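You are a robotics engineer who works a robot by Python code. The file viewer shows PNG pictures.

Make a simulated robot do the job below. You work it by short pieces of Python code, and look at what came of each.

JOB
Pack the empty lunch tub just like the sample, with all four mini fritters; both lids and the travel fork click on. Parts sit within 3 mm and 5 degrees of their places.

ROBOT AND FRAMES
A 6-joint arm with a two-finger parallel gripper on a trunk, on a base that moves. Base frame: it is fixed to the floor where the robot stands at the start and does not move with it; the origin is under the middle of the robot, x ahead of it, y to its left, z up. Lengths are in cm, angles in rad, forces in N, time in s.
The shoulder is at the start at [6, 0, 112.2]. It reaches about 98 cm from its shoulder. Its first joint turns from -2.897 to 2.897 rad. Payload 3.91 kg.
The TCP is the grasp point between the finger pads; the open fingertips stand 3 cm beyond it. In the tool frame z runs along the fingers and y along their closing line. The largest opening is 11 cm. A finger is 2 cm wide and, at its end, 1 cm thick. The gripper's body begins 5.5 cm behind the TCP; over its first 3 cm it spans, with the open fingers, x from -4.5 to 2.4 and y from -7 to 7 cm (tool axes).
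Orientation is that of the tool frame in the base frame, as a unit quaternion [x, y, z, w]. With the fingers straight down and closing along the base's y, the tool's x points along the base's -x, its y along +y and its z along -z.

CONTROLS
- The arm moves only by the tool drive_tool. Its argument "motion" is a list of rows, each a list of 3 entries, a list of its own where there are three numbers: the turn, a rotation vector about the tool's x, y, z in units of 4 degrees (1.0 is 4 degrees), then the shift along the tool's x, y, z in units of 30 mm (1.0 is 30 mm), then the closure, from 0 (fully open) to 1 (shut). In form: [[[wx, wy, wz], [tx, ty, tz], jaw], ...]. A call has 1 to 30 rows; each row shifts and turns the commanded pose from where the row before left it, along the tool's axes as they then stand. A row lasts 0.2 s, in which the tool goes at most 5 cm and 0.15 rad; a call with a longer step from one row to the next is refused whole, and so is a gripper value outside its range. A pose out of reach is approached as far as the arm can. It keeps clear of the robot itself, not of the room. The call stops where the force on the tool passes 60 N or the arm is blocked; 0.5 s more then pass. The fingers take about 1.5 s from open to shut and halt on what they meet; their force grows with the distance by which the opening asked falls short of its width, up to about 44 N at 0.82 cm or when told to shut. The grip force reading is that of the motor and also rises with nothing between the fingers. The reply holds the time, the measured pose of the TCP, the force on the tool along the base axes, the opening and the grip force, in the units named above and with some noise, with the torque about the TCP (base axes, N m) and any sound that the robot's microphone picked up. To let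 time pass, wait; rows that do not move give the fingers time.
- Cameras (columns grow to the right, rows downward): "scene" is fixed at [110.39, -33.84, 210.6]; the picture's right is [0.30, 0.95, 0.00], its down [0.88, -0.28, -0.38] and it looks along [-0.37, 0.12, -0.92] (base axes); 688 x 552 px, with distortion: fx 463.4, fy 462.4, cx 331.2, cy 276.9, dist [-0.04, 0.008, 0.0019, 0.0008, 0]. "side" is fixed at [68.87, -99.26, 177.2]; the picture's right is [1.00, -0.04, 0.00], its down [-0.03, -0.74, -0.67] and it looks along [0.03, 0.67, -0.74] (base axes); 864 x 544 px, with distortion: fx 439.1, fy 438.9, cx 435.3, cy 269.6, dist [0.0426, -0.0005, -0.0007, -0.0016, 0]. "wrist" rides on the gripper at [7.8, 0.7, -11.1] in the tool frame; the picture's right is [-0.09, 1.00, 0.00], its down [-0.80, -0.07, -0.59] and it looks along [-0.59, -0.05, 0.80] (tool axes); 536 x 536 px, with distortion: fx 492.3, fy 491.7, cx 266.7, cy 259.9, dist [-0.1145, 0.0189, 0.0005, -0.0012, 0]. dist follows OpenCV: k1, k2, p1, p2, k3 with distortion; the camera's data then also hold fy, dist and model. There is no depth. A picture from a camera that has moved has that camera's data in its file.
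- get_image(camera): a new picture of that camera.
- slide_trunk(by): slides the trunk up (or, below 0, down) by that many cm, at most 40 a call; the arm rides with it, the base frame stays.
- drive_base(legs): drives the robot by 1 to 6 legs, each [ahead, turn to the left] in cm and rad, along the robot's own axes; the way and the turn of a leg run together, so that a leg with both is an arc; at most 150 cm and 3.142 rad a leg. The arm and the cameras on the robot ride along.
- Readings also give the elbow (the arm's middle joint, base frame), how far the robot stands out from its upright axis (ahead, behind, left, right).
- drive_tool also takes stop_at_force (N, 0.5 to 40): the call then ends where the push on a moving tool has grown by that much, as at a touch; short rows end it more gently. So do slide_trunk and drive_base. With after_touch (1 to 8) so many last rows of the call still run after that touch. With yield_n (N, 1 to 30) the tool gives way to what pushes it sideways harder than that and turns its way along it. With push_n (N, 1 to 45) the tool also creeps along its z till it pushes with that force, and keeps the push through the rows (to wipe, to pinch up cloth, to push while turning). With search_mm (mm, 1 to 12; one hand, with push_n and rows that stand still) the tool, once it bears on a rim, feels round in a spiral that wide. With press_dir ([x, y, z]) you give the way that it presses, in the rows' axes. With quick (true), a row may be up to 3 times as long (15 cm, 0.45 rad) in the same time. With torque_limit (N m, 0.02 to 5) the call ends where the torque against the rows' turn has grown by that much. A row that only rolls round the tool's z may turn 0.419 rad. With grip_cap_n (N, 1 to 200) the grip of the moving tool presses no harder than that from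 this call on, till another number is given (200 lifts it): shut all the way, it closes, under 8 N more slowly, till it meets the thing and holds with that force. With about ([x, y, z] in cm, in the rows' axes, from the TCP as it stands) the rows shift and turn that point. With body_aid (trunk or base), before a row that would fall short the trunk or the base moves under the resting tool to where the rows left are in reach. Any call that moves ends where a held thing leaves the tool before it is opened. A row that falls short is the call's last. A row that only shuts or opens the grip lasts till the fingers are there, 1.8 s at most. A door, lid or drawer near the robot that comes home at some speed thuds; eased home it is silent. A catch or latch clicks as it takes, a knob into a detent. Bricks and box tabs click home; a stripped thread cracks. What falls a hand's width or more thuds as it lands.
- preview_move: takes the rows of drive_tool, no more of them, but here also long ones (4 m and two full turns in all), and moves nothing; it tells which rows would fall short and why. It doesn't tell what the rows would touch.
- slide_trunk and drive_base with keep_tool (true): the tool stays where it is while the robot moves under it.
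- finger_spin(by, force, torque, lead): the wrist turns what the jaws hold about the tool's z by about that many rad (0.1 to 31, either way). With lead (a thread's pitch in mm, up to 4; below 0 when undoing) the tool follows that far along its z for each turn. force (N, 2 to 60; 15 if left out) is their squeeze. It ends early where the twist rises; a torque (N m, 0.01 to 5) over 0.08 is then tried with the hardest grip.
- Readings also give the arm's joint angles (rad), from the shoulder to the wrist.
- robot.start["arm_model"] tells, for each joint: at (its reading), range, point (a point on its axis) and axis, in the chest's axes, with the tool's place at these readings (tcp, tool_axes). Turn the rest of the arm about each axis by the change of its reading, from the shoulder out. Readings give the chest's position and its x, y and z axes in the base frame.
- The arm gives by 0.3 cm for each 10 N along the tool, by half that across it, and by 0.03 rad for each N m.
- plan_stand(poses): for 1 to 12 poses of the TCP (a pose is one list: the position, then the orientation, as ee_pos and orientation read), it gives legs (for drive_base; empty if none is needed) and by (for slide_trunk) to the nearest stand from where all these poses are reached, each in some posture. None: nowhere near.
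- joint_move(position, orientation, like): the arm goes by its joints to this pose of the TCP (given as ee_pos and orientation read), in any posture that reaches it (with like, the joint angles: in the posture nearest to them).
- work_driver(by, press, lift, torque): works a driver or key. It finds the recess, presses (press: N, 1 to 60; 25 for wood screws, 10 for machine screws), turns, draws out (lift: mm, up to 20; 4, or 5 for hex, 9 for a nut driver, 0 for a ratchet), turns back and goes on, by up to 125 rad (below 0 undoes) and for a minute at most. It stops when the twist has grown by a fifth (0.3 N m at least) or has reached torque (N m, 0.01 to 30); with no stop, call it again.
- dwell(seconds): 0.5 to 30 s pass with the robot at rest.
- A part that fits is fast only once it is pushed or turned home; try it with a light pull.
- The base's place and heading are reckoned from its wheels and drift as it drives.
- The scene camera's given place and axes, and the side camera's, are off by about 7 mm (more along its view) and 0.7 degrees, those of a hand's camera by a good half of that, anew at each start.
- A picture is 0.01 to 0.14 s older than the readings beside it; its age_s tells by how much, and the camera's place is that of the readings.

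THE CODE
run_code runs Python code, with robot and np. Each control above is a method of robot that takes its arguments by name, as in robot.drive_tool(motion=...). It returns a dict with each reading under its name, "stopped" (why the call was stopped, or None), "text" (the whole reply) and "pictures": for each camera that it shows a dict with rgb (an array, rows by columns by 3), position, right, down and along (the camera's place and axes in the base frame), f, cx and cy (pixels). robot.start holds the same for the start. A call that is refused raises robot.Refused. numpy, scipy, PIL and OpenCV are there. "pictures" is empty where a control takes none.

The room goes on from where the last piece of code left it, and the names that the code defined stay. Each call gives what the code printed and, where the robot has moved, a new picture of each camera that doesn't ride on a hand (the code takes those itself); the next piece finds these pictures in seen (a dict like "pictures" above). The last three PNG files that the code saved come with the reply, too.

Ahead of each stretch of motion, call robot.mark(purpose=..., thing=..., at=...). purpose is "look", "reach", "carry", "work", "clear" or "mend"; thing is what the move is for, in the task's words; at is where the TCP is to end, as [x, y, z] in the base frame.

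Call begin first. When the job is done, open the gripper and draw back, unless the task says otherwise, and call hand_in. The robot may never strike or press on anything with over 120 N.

Request:
begin()

```text
The code runs in /workdir/runs/start0.
clock: 0.0
ee_pos: [35.79, -32.27, 115.71]
orientation: [0.0, 1.0, 0.0, 0.0]
ft_force: [0.0, -0.6, 0.1]
torque: [0.01, 0.0, 0.0]
opening: 11.0
grasp_force: 0.1
joint angles: [0.826, 0.155, 0.0, 1.934, 0.0, 1.052, -0.826]
elbow: [12.66, -7.26, 151.06]
trunk travel left (down, up): [-54.7, 6.3]
robot x, y, heading: [-0.04, 0.18, -0.002]
stands out: [41.5, 26.0, 26.3, 39.3]
chest position: [-0.09, -0.05, 112.2]
chest axes: [[1.0, 0.0, -0.0001], [0.0, 1.0, 0.0], [0.0001, 0.0, 1.0]]
at 0 s; pictures: scene, side
```

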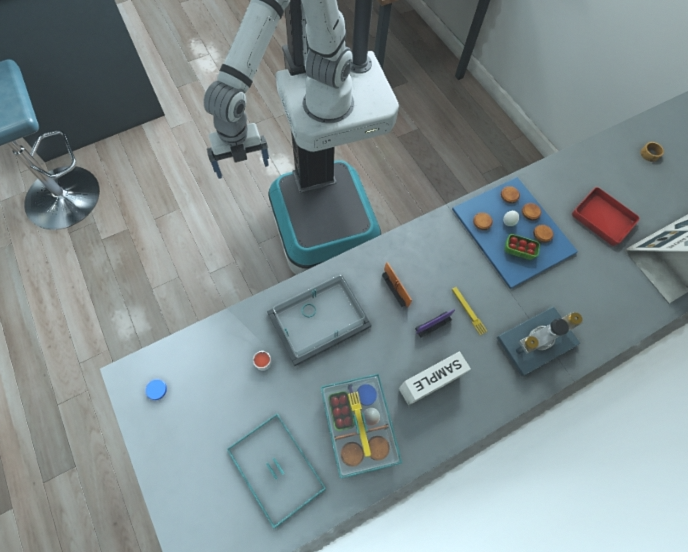

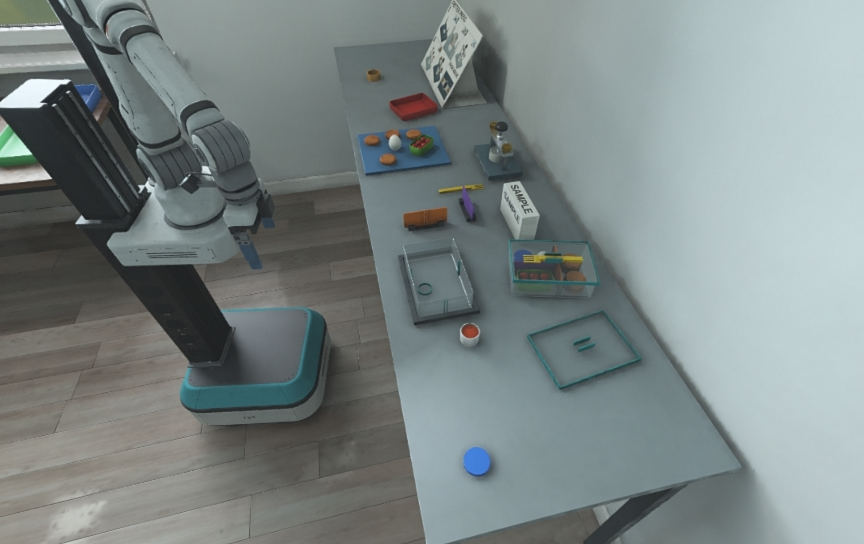

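```python
from PIL import Image
import cv2, json
print(robot.start.keys())
for k,v in robot.start.items():
    if k not in('pictures',): print(k, v)
P=robot.start['pictures']
for c in P:
    print(c,{k:(v if k!='rgb' else v.shape) for k,v in P[c].items()})
def crop(pic,x0,y0,x1,y1,s,name):
    im=Image.fromarray(np.asarray(pic['rgb']).astype(np.uint8)).crop((x0,y0,x1,y1)).resize((int((x1-x0)*s),int((y1-y0)*s)),Image.BICUBIC); im.save(name)
crop(P['scene'],220,250,500,540,4,'a.png')
crop(P['side'],390,170,660,400,4,'b.png')
crop(P['side'],340,0,540,190,5,'c.png')
```

```text
dict_keys(['stopped', 'text', 'clock', 'ee_pos', 'orientation', 'ft_force', 'torque', 'opening', 'grasp_force', 'joint angles', 'elbow', 'trunk travel left (down, up)', 'robot x, y, heading', 'stands out', 'chest position', 'chest axes', 'pictures', 'arm_model'])
stopped None
text clock: 0.0
ee_pos: [35.79, -32.27, 115.71]
orientation: [0.0, 1.0, 0.0, 0.0]
ft_force: [0.0, -0.6, 0.1]
torque: [0.01, 0.0, 0.0]
opening: 11.0
grasp_force: 0.1
joint angles: [0.826, 0.155, 0.0, 1.934, 0.0, 1.052, -0.826]
elbow: [12.66, -7.26, 151.06]
trunk travel left (down, up): [-54.7, 6.3]
robot x, y, heading: [-0.04, 0.18, -0.002]
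stands out: [41.5, 26.0, 26.3, 39.3]
chest position: [-0.09, -0.05, 112.2]
chest axes: [[1.0, 0.0, -0.0001], [0.0, 1.0, 0.0], [0.0001, 0.0, 1.0]]
clock 0.0
ee_pos [35.79, -32.27, 115.71]
orientation [0.0, 1.0, 0.0, 0.0]
ft_force [0.0, -0.6, 0.1]
torque [0.01, 0.0, 0.0]
opening 11.0
grasp_force 0.1
joint angles [0.826, 0.155, 0.0, 1.934, 0.0, 1.052, -0.826]
elbow [12.66, -7.26, 151.06]
trunk travel left (down, up) [-54.7, 6.3]
robot x, y, heading [-0.04, 0.18, -0.002]
stands out [41.5, 26.0, 26.3, 39.3]
chest position [-0.09, -0.05, 112.2]
chest axes [[1.0, 0.0, -0.0001], [0.0, 1.0, 0.0], [0.0001, 0.0, 1.0]]
arm_model {'at': [0.82572, 0.15481, 0.0, 1.93435, 0.0, 1.05243, -0.82572], 'range': [[-2.86234, 2.86234], [-1.46608, 2.05949], [0.0, 0.0], [0.03491, 2.56563], [-2.86234, 2.86234], [-2.00713, 2.00713], [-3.00197, 3.00197]], 'point': [[5.99, 0.0, -15.98], [5.99, 0.0, 0.02], [7.25, -1.36, 11.87], [12.71, -7.28, 38.95], [20.95, -16.21, 36.37], [35.77, -32.28, 23.9], [35.77, -32.28, 16.9]], 'axis': [[0.0001, 0.0, -1.0], [0.735, 0.678, 0.0], [0.0, 0.0, 0.0], [0.735, 0.678, 0.0], [0.589, -0.6384, -0.4955], [0.735, 0.6781, 0.0], [-0.0001, 0.0, -1.0]], 'slides': [False, False, False, False, False, False, False], 'tcp': [35.77, -32.28, 3.4], 'tool_axes': [[-1.0, 0.0, 0.0001], [0.0, 1.0, 0.0], [-0.0001, 0.0, -1.0]]}
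scene {'position': array([110.39, -33.84, 210.6 ]), 'right': array([0.3018, 0.9534, 0.    ]), 'down': array([ 0.88  , -0.2786, -0.3847]), 'along': array([-0.3667,  0.1161, -0.9231]), 'f': 463.4, 'cx': 331.2, 'cy': 276.9, 'fy': 462.4, 'dist': array([-0.04  ,  0.008 ,  0.0019,  0.0008,  0.    ]), 'model': 'radial', 'age_s': 0.04, 'rgb': (552, 688, 3)}
wrist {'position': array([ 27.89, -31.46, 126.73]), 'right': array([ 8.820e-02,  9.961e-01, -2.000e-04]), 'down': array([ 0.8004, -0.0707,  0.5953]), 'along': array([ 0.593 , -0.0526, -0.8035]), 'f': 492.3, 'cx': 266.7, 'cy': 259.9, 'fy': 491.7, 'dist': array([-0.1145,  0.0189,  0.0005, -0.0012,  0.    ]), 'model': 'radial', 'age_s': 0.028, 'rgb': (536, 536, 3)}
side {'position': array([ 68.87, -99.26, 177.2 ]), 'right': array([ 0.999 , -0.0437,  0.    ]), 'down': array([-0.0326, -0.744 , -0.6674]), 'along': array([ 0.0292,  0.6667, -0.7447]), 'f': 439.1, 'cx': 435.3, 'cy': 269.6, 'fy': 438.9, 'dist': array([ 0.0426, -0.0005, -0.0007, -0.0016,  0.    ]), 'model': 'radial', 'age_s': 0.033, 'rgb': (544, 864, 3)}
at 0 s; pictures: a.png, b.png, c.png
```

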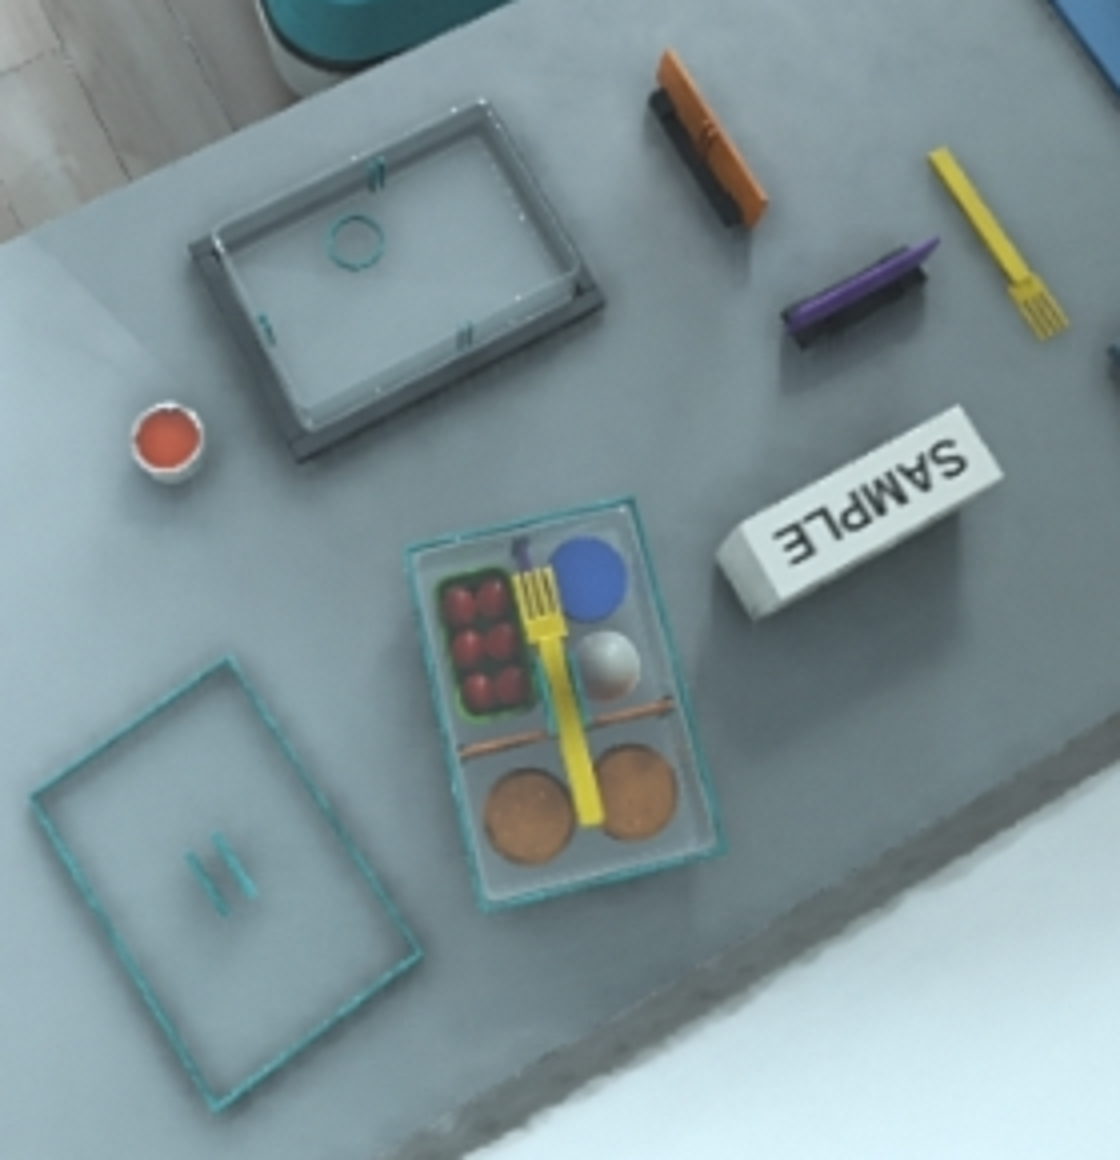

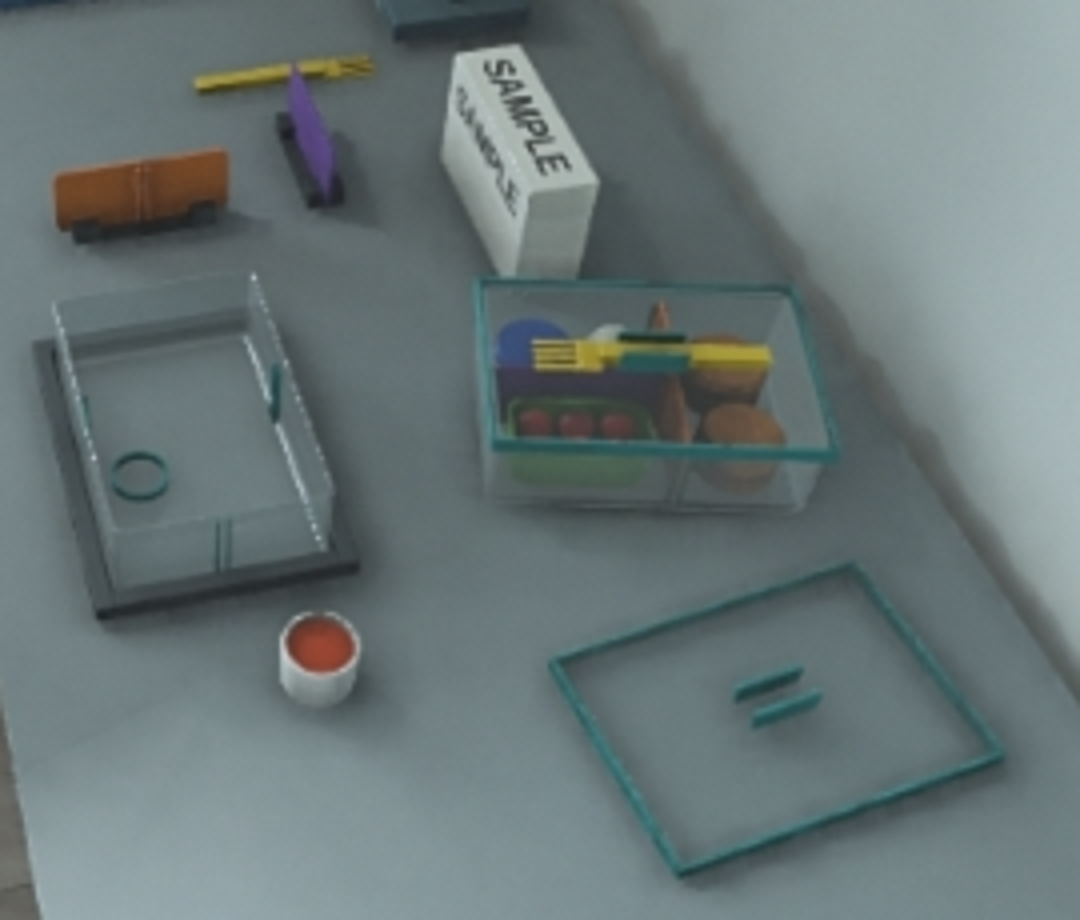

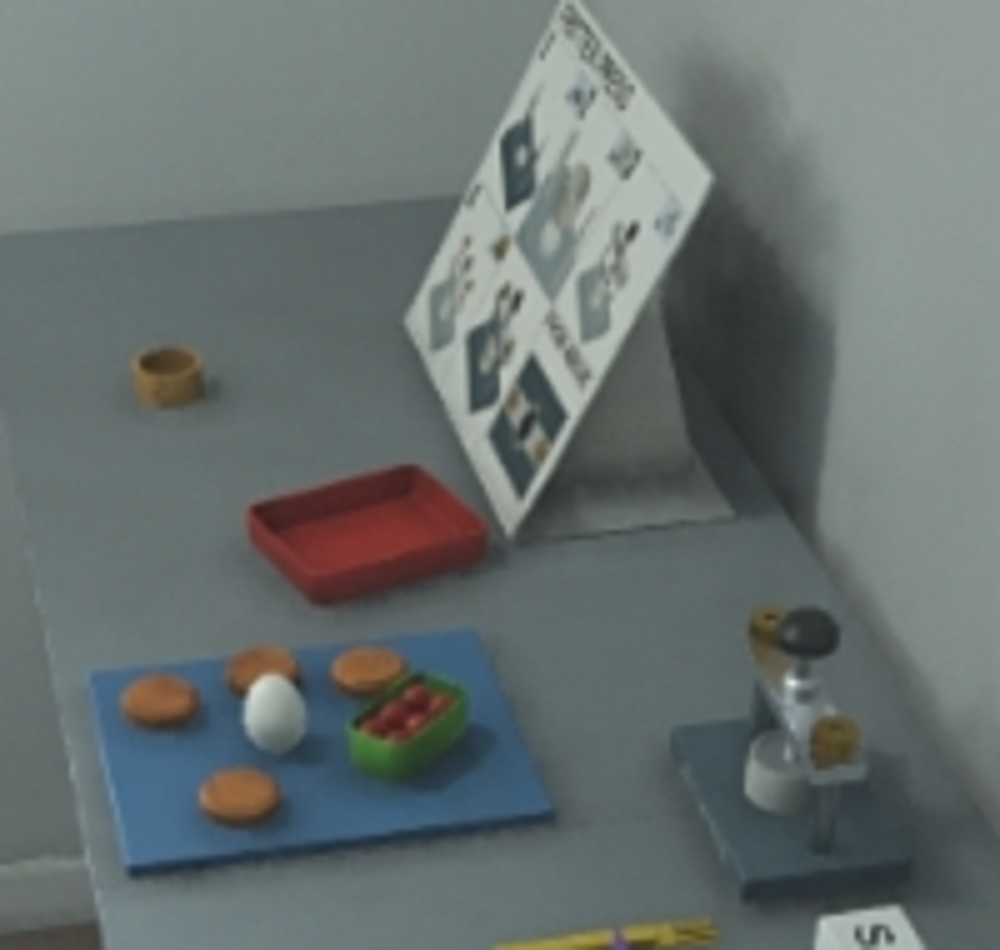

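```python
from scipy.spatial.transform import Rotation as Rot
from scipy.optimize import least_squares
def getavg(cam,n=8):
    acc=None
    for i in range(n):
        r=robot.get_image(camera=cam); p=r['pictures'][cam]
        a=np.asarray(p['rgb']).astype(float)
        acc=a if acc is None else acc+a
    p=dict(p); p['rgb']=acc/n; p['reading']={k:v for k,v in r.items() if k not in('pictures','text')}
    return p
def Kd(p):
    return np.array([[p['f'],0,p['cx']],[0,p.get('fy',p['f']),p['cy']],[0,0,1.]]),np.array(p['dist'],float)
def Rc(p):
    M=np.array([p['right'],p['down'],p['along']],float)
    U,_,V=np.linalg.svd(M); return U@V
def proj(p,X):
    X=np.atleast_2d(np.array(X,float)); K,d=Kd(p)
    Y=(X-np.array(p['position']))@Rc(p).T
    uv,_=cv2.projectPoints(Y,np.zeros(3),np.zeros(3),K,d); return uv.reshape(-1,2)
def ray(p,uv):
    K,d=Kd(p); uv=np.array(uv,float).reshape(-1,1,2)
    n=cv2.undistortPointsIter(uv,K,d,None,None,(cv2.TERM_CRITERIA_COUNT|cv2.TERM_CRITERIA_EPS,50,1e-9)).reshape(-1,2)
    D=np.c_[n,np.ones(len(n))]@Rc(p); return D/np.linalg.norm(D,axis=1)[:,None]
def onz(p,uv,z):
    D=ray(p,uv); o=np.array(p['position'],float); t=(z-o[2])/D[:,2]; return o+D*t[:,None]
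def tri(obs):
    A=np.zeros((3,3));b=np.zeros(3)
    for p,uv in obs:
        d=ray(p,uv)[0];M=np.eye(3)-np.outer(d,d);A+=M;b+=M@np.array(p['position'])
    X=np.linalg.solve(A,b)
    return X,[float(np.linalg.norm(proj(p,X)[0]-uv)) for p,uv in obs]
def crop(pic,x0,y0,x1,y1,s,name,grid=0,gain=None):
    a=np.asarray(pic['rgb']).astype(np.float32)
    M=np.array([[s,0,(-x0+0.5)*s-0.5],[0,s,(-y0+0.5)*s-0.5]])
    o=cv2.warpAffine(a,M,(int((x1-x0)*s),int((y1-y0)*s)),flags=cv2.INTER_CUBIC)
    if gain:
        lo,hi=np.percentile(o,[0.5,99.7]); o=(o-lo)/(hi-lo)*255
    o=np.clip(o,0,255).astype(np.uint8).copy()
    if grid:
        for x in range((x0//grid+1)*grid,x1,grid):
            X=int((x-x0+0.5)*s); cv2.line(o,(X,0),(X,10),(255,255,0),1); cv2.putText(o,str(x),(X-12,22),0,0.4,(255,255,0),1)
            for y in range((y0//grid+1)*grid,y1,grid):
                Y=int((y-y0+0.5)*s); cv2.circle(o,(X,Y),1,(255,0,255),-1)
        for y in range((y0//grid+1)*grid,y1,grid):
            Y=int((y-y0+0.5)*s); cv2.line(o,(0,Y),(10,Y),(255,255,0),1); cv2.putText(o,str(y),(12,Y+4),0,0.4,(255,255,0),1)
    if name: Image.fromarray(o).save(name)
    return o
S0=getavg('scene',12); D0=getavg('side',12); W0=getavg('wrist',4)
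print(W0['reading'])
crop(S0,305,360,415,490,9,'a.png',10)
crop(D0,495,225,610,310,9,'b.png',10)
crop(W0,0,0,536,536,2,'c.png')
```

```text
{'stopped': None, 'taken': ''}
at 0 s; pictures: a.png, b.png, c.png
```

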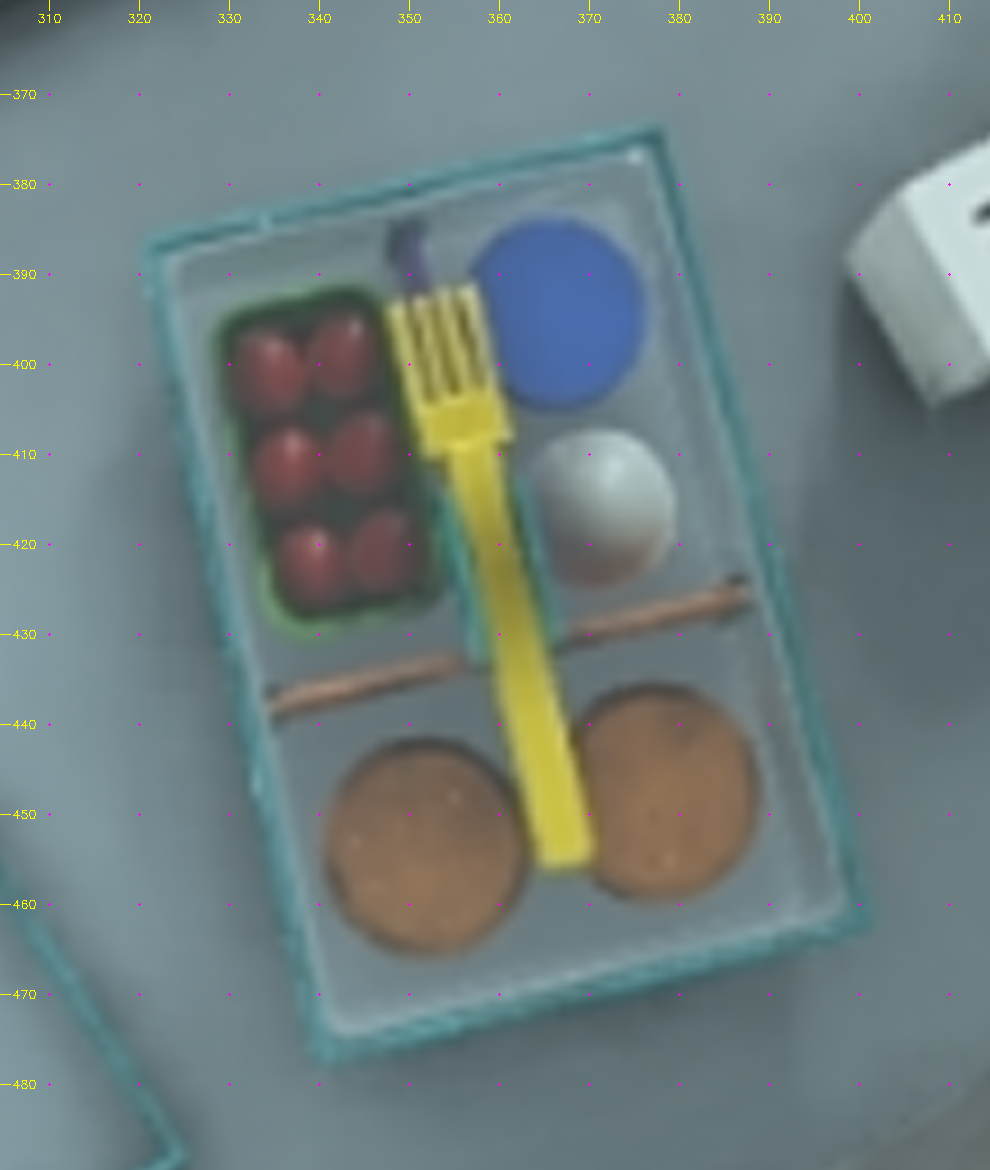

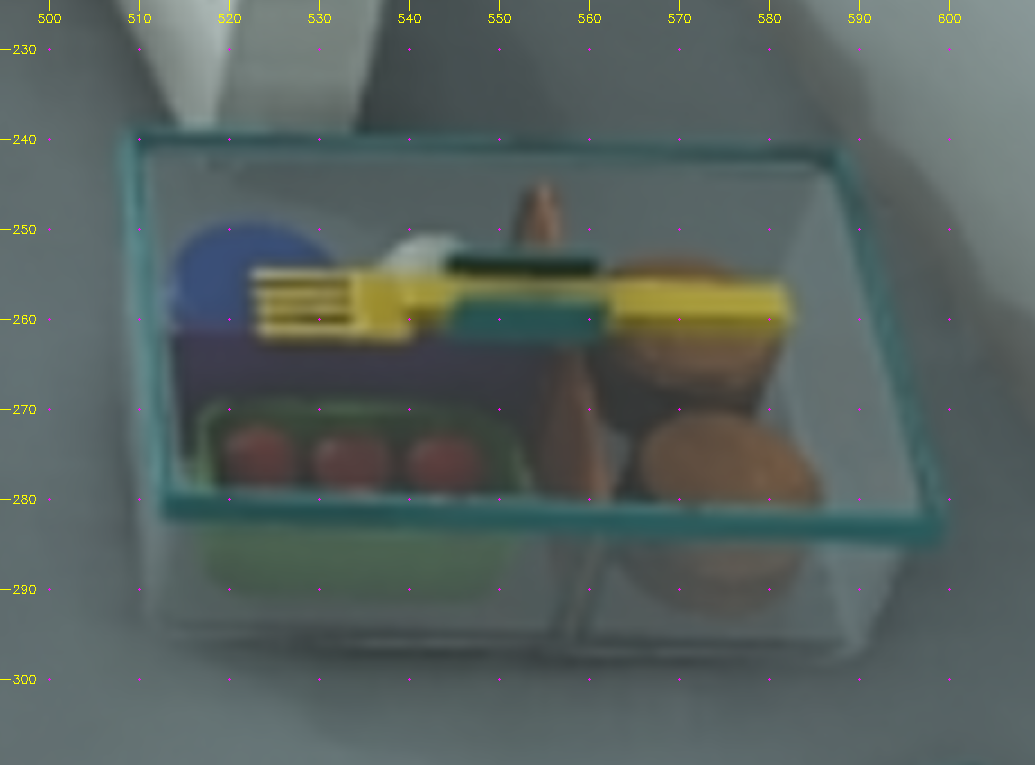

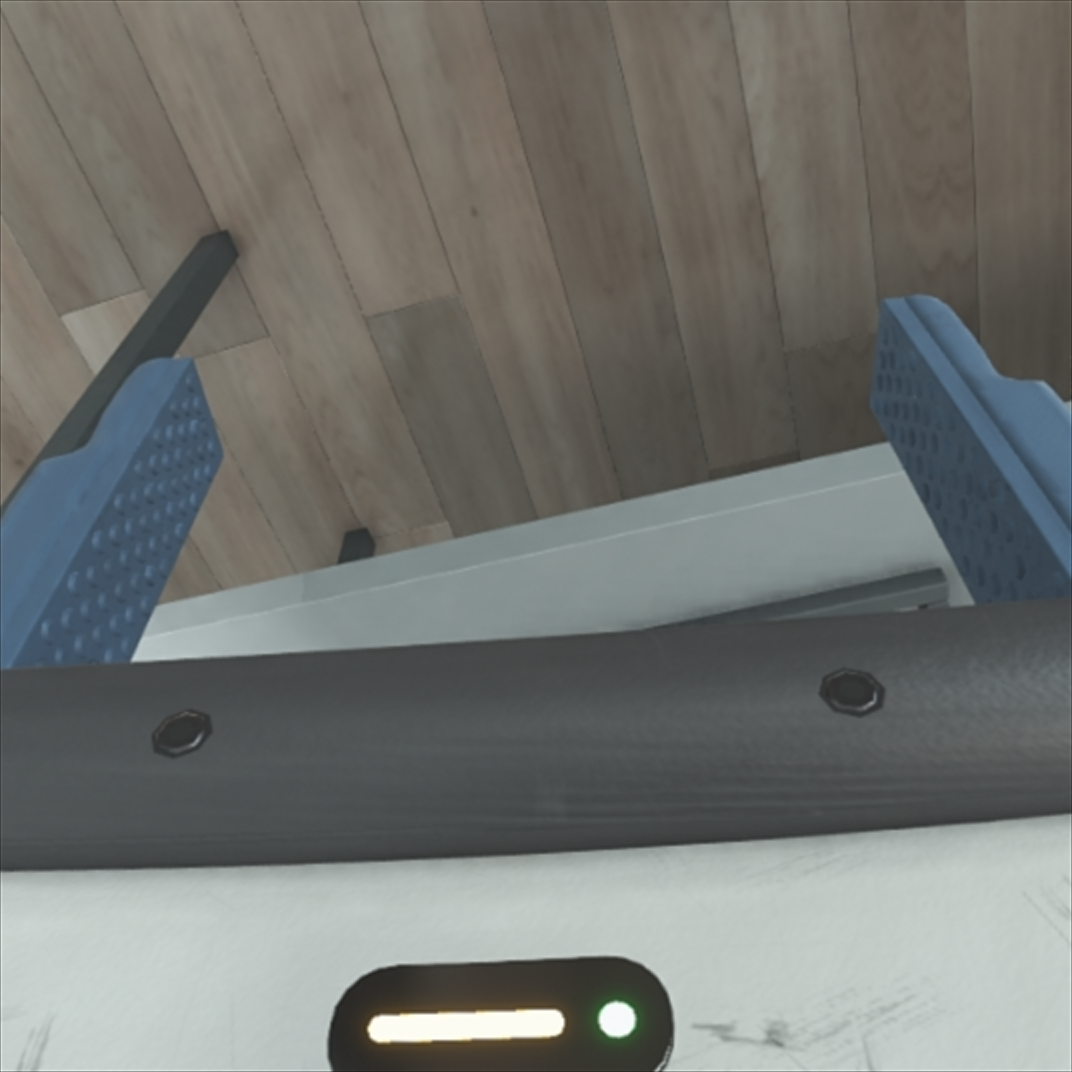

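```python
crop(S0,240,262,380,380,8,'a.png',10)
crop(D0,390,228,495,355,9,'b.png',10)
crop(S0,445,170,585,295,8,'c.png',10)
```

```text
at 0 s; pictures: a.png, b.png, c.png
```

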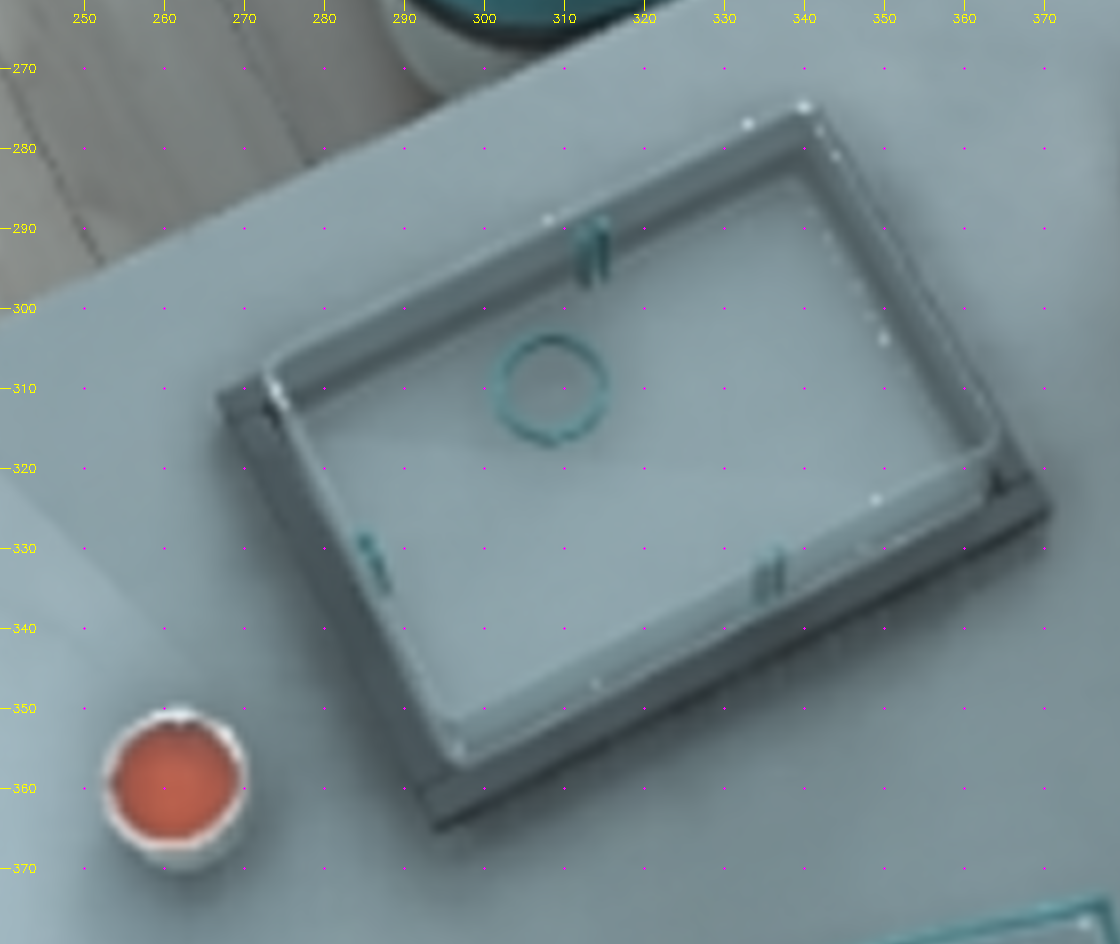

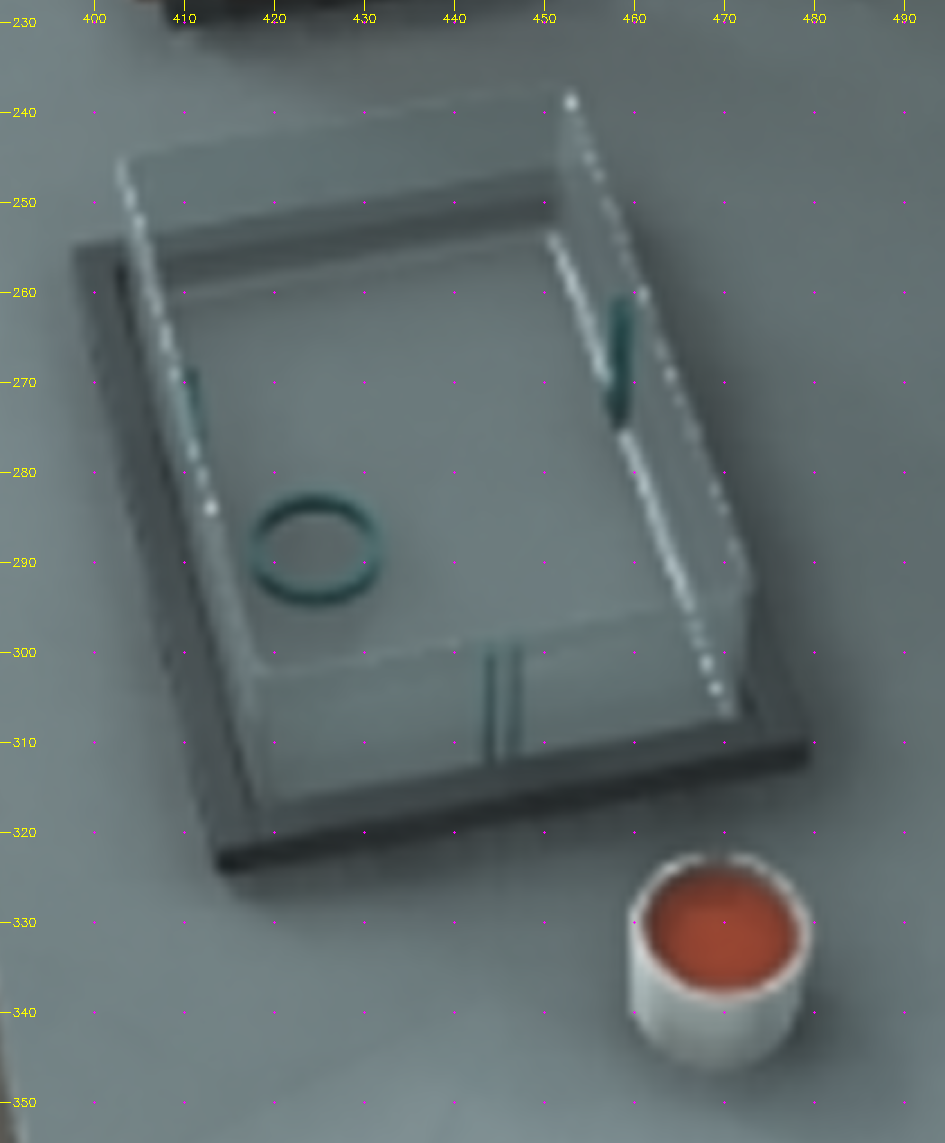

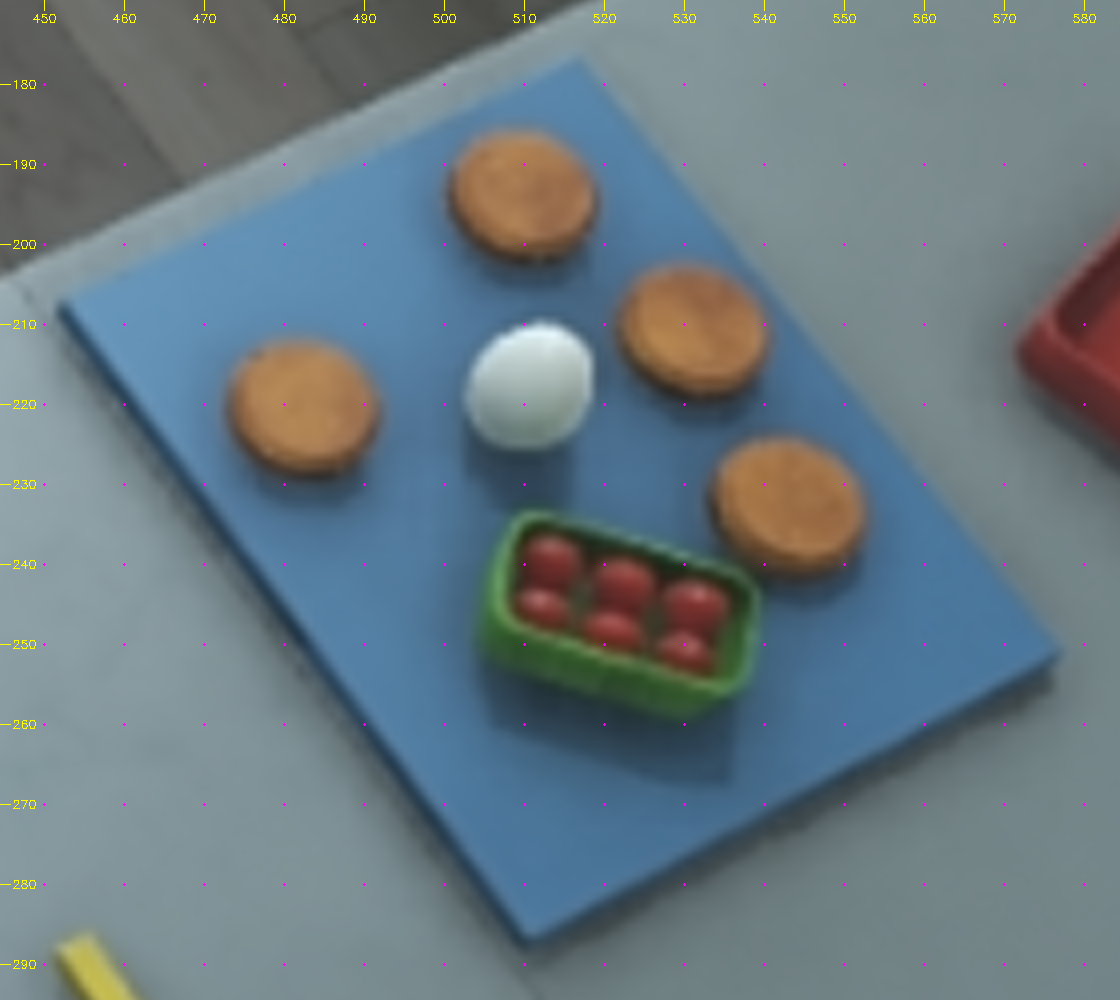

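```python
crop(S0,372,252,497,345,9,'a.png',10)
crop(D0,395,175,495,240,11,'b.png',10)
crop(D0,352,118,457,180,11,'c.png',10)
```

```text
at 0 s; pictures: a.png, b.png, c.png
```

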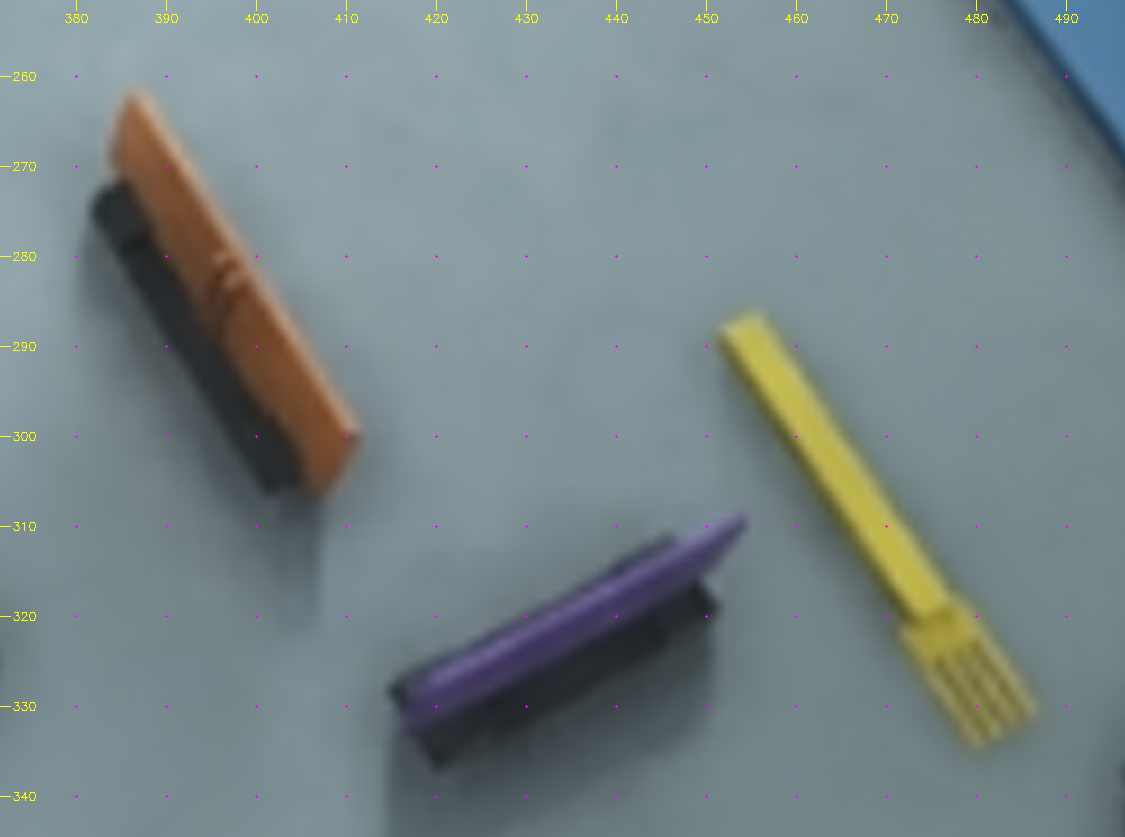

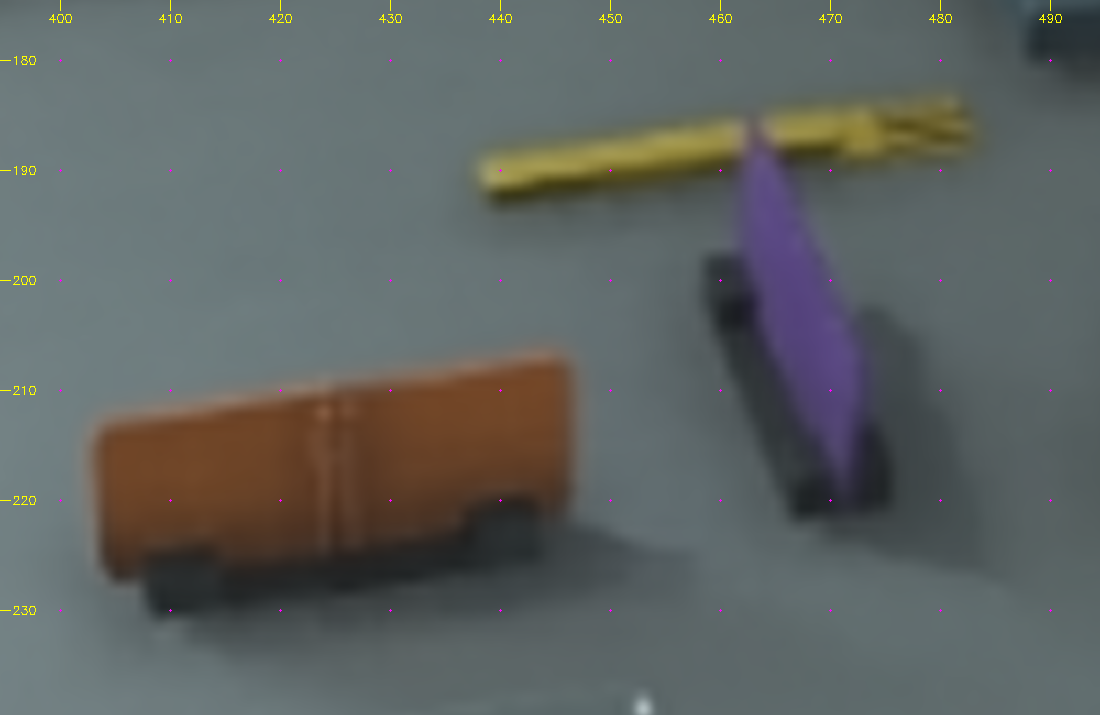

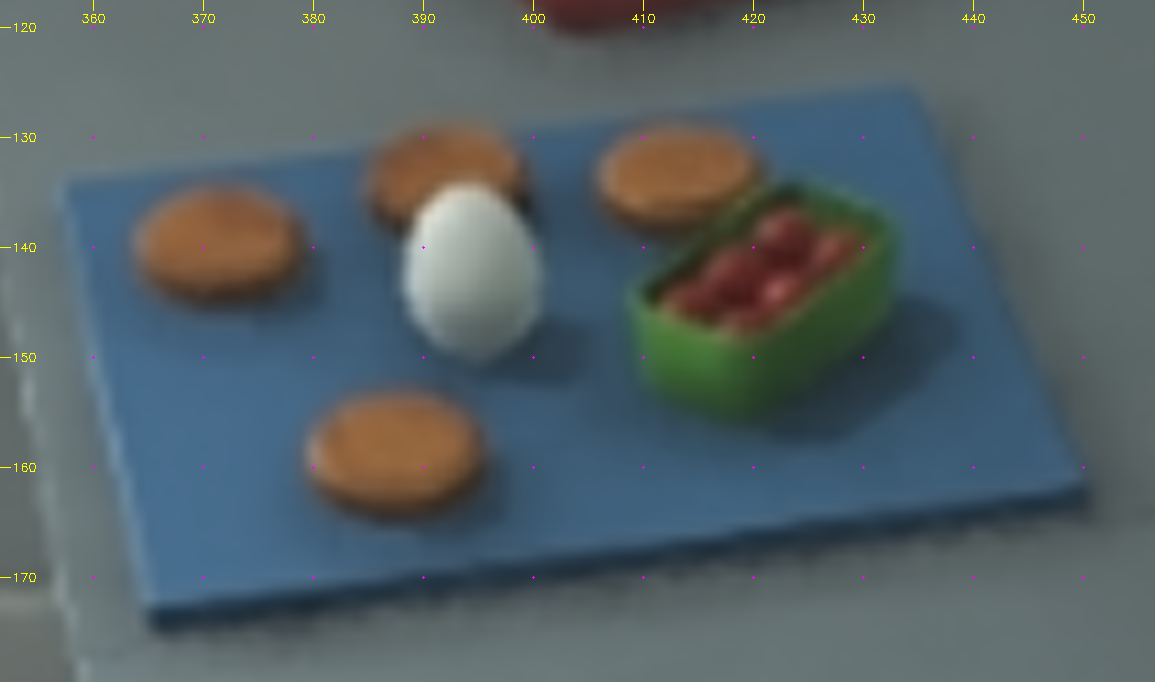

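```python
crop(S0,218,405,338,535,8,'a.png',10)
crop(D0,520,300,650,395,9,'b.png',10)
a=crop(S0,136,370,176,410,14,None,10); b=crop(D0,457,442,497,482,14,None,10)
Image.fromarray(np.hstack([a,b])).save('c.png')
```

```text
at 0 s; pictures: a.png, b.png, c.png
```

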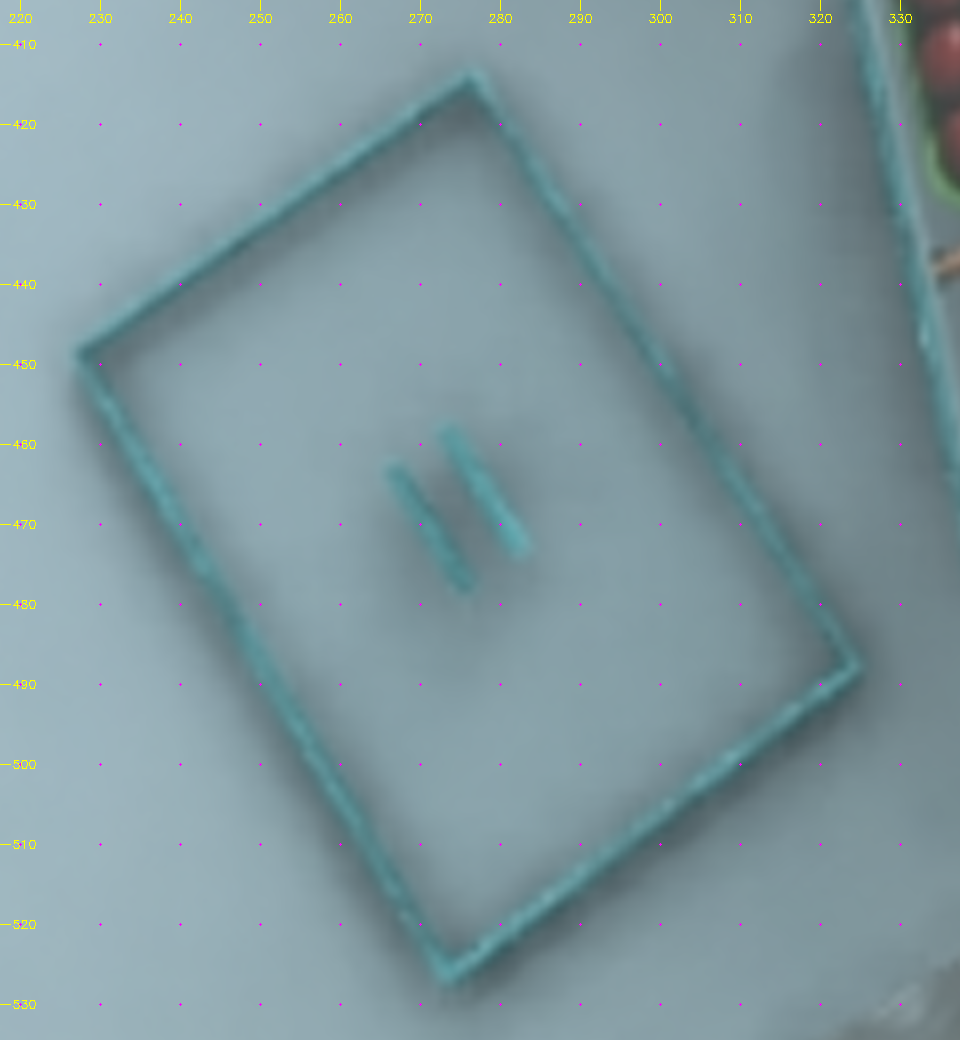

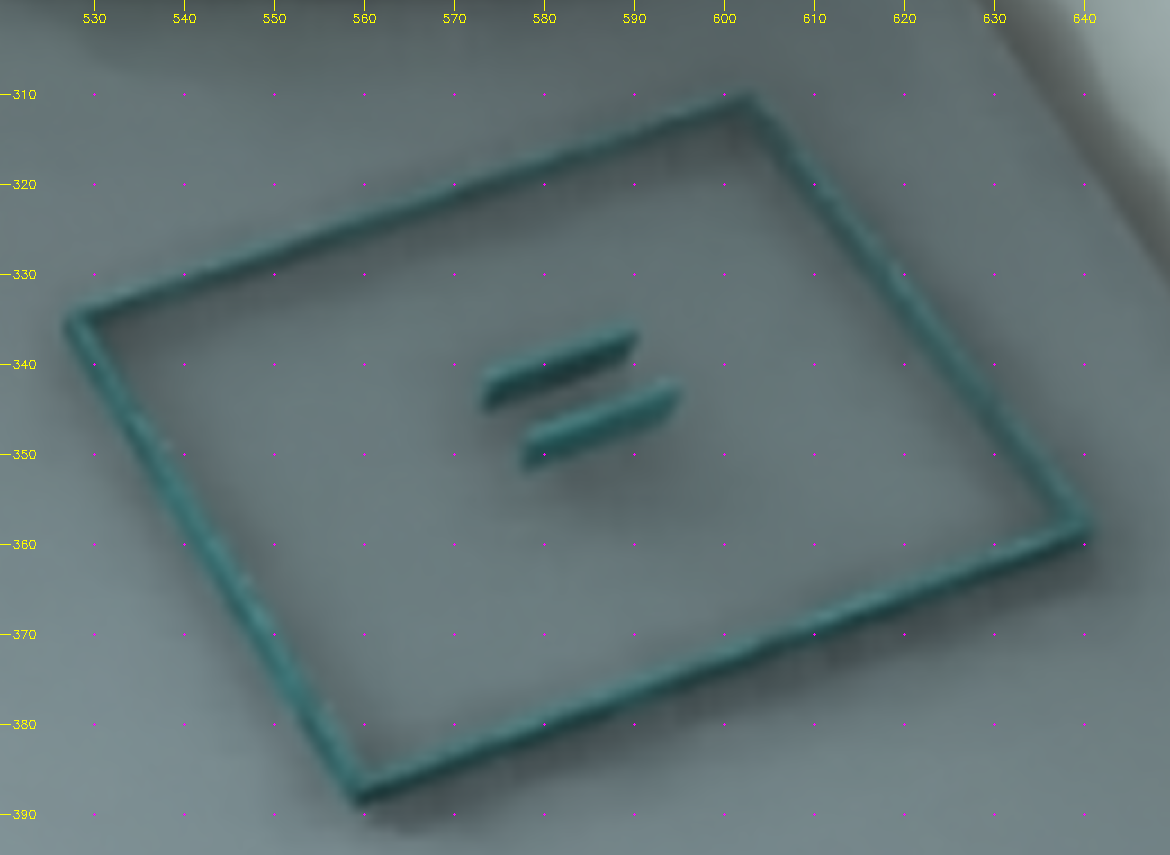

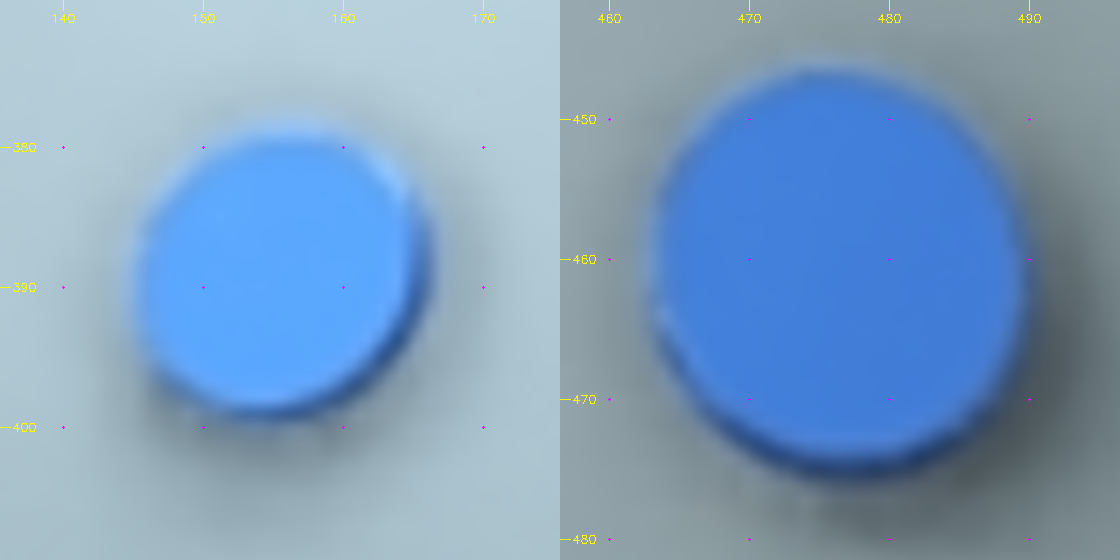

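```python
pts={
'lid_a':((276.6,413.8),(528.0,334.8)),'lid_b':((324.3,487.8),(602.5,310.5)),'lid_c':((273.6,526.2),(640.5,357.7)),'lid_d':((227.6,448.6),(559.3,387.3)),
'clip1a':((273.3,458),(573.6,341.2)),'clip1b':((283,473.5),(590.2,336.3)),'clip2a':((266.4,462.6),(578.5,347.4)),'clip2b':((276,478.3),(595,342.3)),
'smp_a':((377.5,374.3),(508.8,239.3)),'smp_b':((400.7,462),(588,241.3)),'smp_c':((340.2,477),(599,282)),'smp_d':((321.2,386.5),(513,279.3)),
'blue':((155.3,388.5),(476.4,460.3)),
'cup':((261.3,359),(469.5,330.5)),
'ring':((308.4,310.2),(424.5,288.5)),
'tub_a':((340.3,274.3),(402.8,245)),'tub_b':((364.6,317),(452.8,237)),'tub_c':((295.8,352.3),(473,292.5)),'tub_d':((272.3,308),(417.7,302.3)),
'fr_c':((293.8,364.3),(479.6,309.8)),'fr_d':((266.4,311),(413.5,322)),
'or_a':((386.8,262),(403.3,212.8)),'or_b':((411.3,299.6),(446.6,206.5)),
'pu_a':((418.5,327.8),(472.8,207)),'pu_b':((454.5,308.7),(463,185.3)),
'fork_end':((453.8,287),(438.5,190)),'fork_tip':((483.5,332.8),(482.5,185.8)),
'f1':((482.3,220),(387.5,158)),'f2':((510,193.3),(371.5,139)),'f3':((531.3,210.2),(392,133)),'f4':((543.3,232),(413.3,132.8)),
'egg':((510.7,217.7),(394.4,142.3)),
'bd_a':((452,207.5),(364.8,172.7)),'bd_b':((510.7,286.8),(450.3,161.3)),'bd_c':((577,251),(434.5,125.3)),'bd_d':((517,176.5),(357,134)),
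'bask':((522.8,245),(421,141.5)),
'tabcorner':((100,368),(427,548)),
}
del pts['tabcorner']
X0={}
for k,(a,b) in pts.items():
    X,e=tri([(S0,np.array(a)),(D0,np.array(b))]); X0[k]=X; print(k,X.round(2),np.round(e,1))
def d(a,b): return round(float(np.linalg.norm(X0[a]-X0[b])),2)
for a,b in [('lid_a','lid_b'),('lid_b','lid_c'),('lid_c','lid_d'),('lid_d','lid_a'),('smp_a','smp_b'),('smp_b','smp_c'),('tub_a','tub_b'),('tub_b','tub_c'),('or_a','or_b'),('pu_a','pu_b'),('fork_end','fork_tip'),('clip1a','clip2a'),('clip1a','clip1b')]: print(a,b,d(a,b))
```

```text
lid_a [ 93.56 -42.86  89.86] [1.8 1.9]
lid_b [113.43 -36.39  89.49] [2.8 2.7]
lid_c [117.74 -50.02  89.94] [3.1 3.3]
lid_d [ 97.88 -56.44  89.91] [2.6 2.9]
clip1a [103.36 -46.08  91.39] [2.8 3. ]
clip1b [107.47 -44.82  91.29] [2.6 2.7]
clip2a [103.9  -47.91  91.68] [2.8 3. ]
clip2b [107.99 -46.65  91.58] [2.7 2.8]
smp_a [ 92.59 -16.05  95.1 ] [1.9 1.8]
smp_b [113.44 -17.75  95.1 ] [2.3 2. ]
smp_c [112.18 -32.1   95.36] [2.8 2.7]
smp_d [ 91.32 -30.31  95.4 ] [1.8 1.8]
blue [ 78.33 -70.91  90.79] [1.9 2.6]
cup [ 79.56 -42.89  92.61] [1.6 1.8]
ring [ 69.54 -27.45  89.56] [1.3 1.4]
tub_a [ 64.12 -16.58  94.82] [1.  1.1]
tub_b [ 77.59 -14.27  94.95] [1.2 1.2]
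tub_c [ 81.16 -33.91  95.24] [1.8 1.9]
tub_d [ 67.95 -36.55  95.54] [1.9 2.2]
fr_c [ 82.89 -35.33  90.2 ] [1.4 1.5]
fr_d [ 66.63 -38.49  90.55] [1.3 1.5]
or_a [64.22 -3.11 94.32] [1.2 1.2]
or_b [76.67 -0.73 94.28] [0.8 0.8]
pu_a [84.38 -1.75 94.55] [1.7 1.5]
pu_b [82.38  9.45 93.9 ] [1.  0.9]
fork_end [75.14 13.67 89.03] [1.2 1.1]
fork_tip [89.76 16.5  88.04] [1.3 1.1]
f1 [58.47 29.72 90.66] [0.9 0.8]
f2 [52.4  41.95 90.52] [0.8 0.7]
f3 [59.72 45.46 90.59] [1.  0.9]
f4 [67.46 45.49 90.48] [1.1 0.9]
egg [60.75 37.57 91.72] [0.9 0.8]
bd_a [51.07 23.46 89.32] [1.1 1.1]
bd_b [79.98 29.14 89.11] [1.2 1. ]
bd_c [75.55 53.26 88.78] [1.1 0.9]
bd_d [46.65 47.84 89.05] [0.9 0.8]
bask [70.14 36.53 92.41] [1.2 1. ]
lid_a lid_b 20.9
lid_b lid_c 14.31
lid_c lid_d 20.87
lid_d lid_a 14.25
smp_a smp_b 20.92
smp_b smp_c 14.41
tub_a tub_b 13.67
tub_b tub_c 19.96
or_a or_b 12.67
pu_a pu_b 11.4
fork_end fork_tip 14.92
clip1a clip2a 1.93
clip1a clip1b 4.3
at 0 s; pictures: none, as the robot has not moved
```

```python
def qdown(yaw):  # yaw: direction (deg) of the tool's -x in the base frame
    return (Rot.from_euler('z',yaw,degrees=True)*Rot.from_quat([0,1,0,0])).as_quat()
poses=[[105.7,-46.4,94]+list(qdown(18)),[105.7,-46.4,105]+list(qdown(18)),[78.3,-71,93]+list(qdown(-30)),[67.5,45.5,93]+list(qdown(10)),[59.7,45.5,103]+list(qdown(10)),[52.4,42,93]+list(qdown(10)),[67,-20,92]+list(qdown(10)),[70,-33,105]+list(qdown(10)),[70,-2,96]+list(qdown(10))]
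print(robot.plan_stand(poses=poses))
a=crop(W0,0,130,140,345,5,None,10); b=crop(W0,420,130,536,345,5,None,10)
Image.fromarray(np.hstack([a,b])).save('a.png')
crop(S0,190,30,420,290,4,'b.png',20)
crop(D0,70,100,370,440,3.5,'c.png',20)
```

```text
{'stopped': None, 'text': 'legs: None\nby: None', 'legs': None, 'by': None, 'pictures': {}}
at 0 s; pictures: scene, side, a.png, b.png, c.png
```

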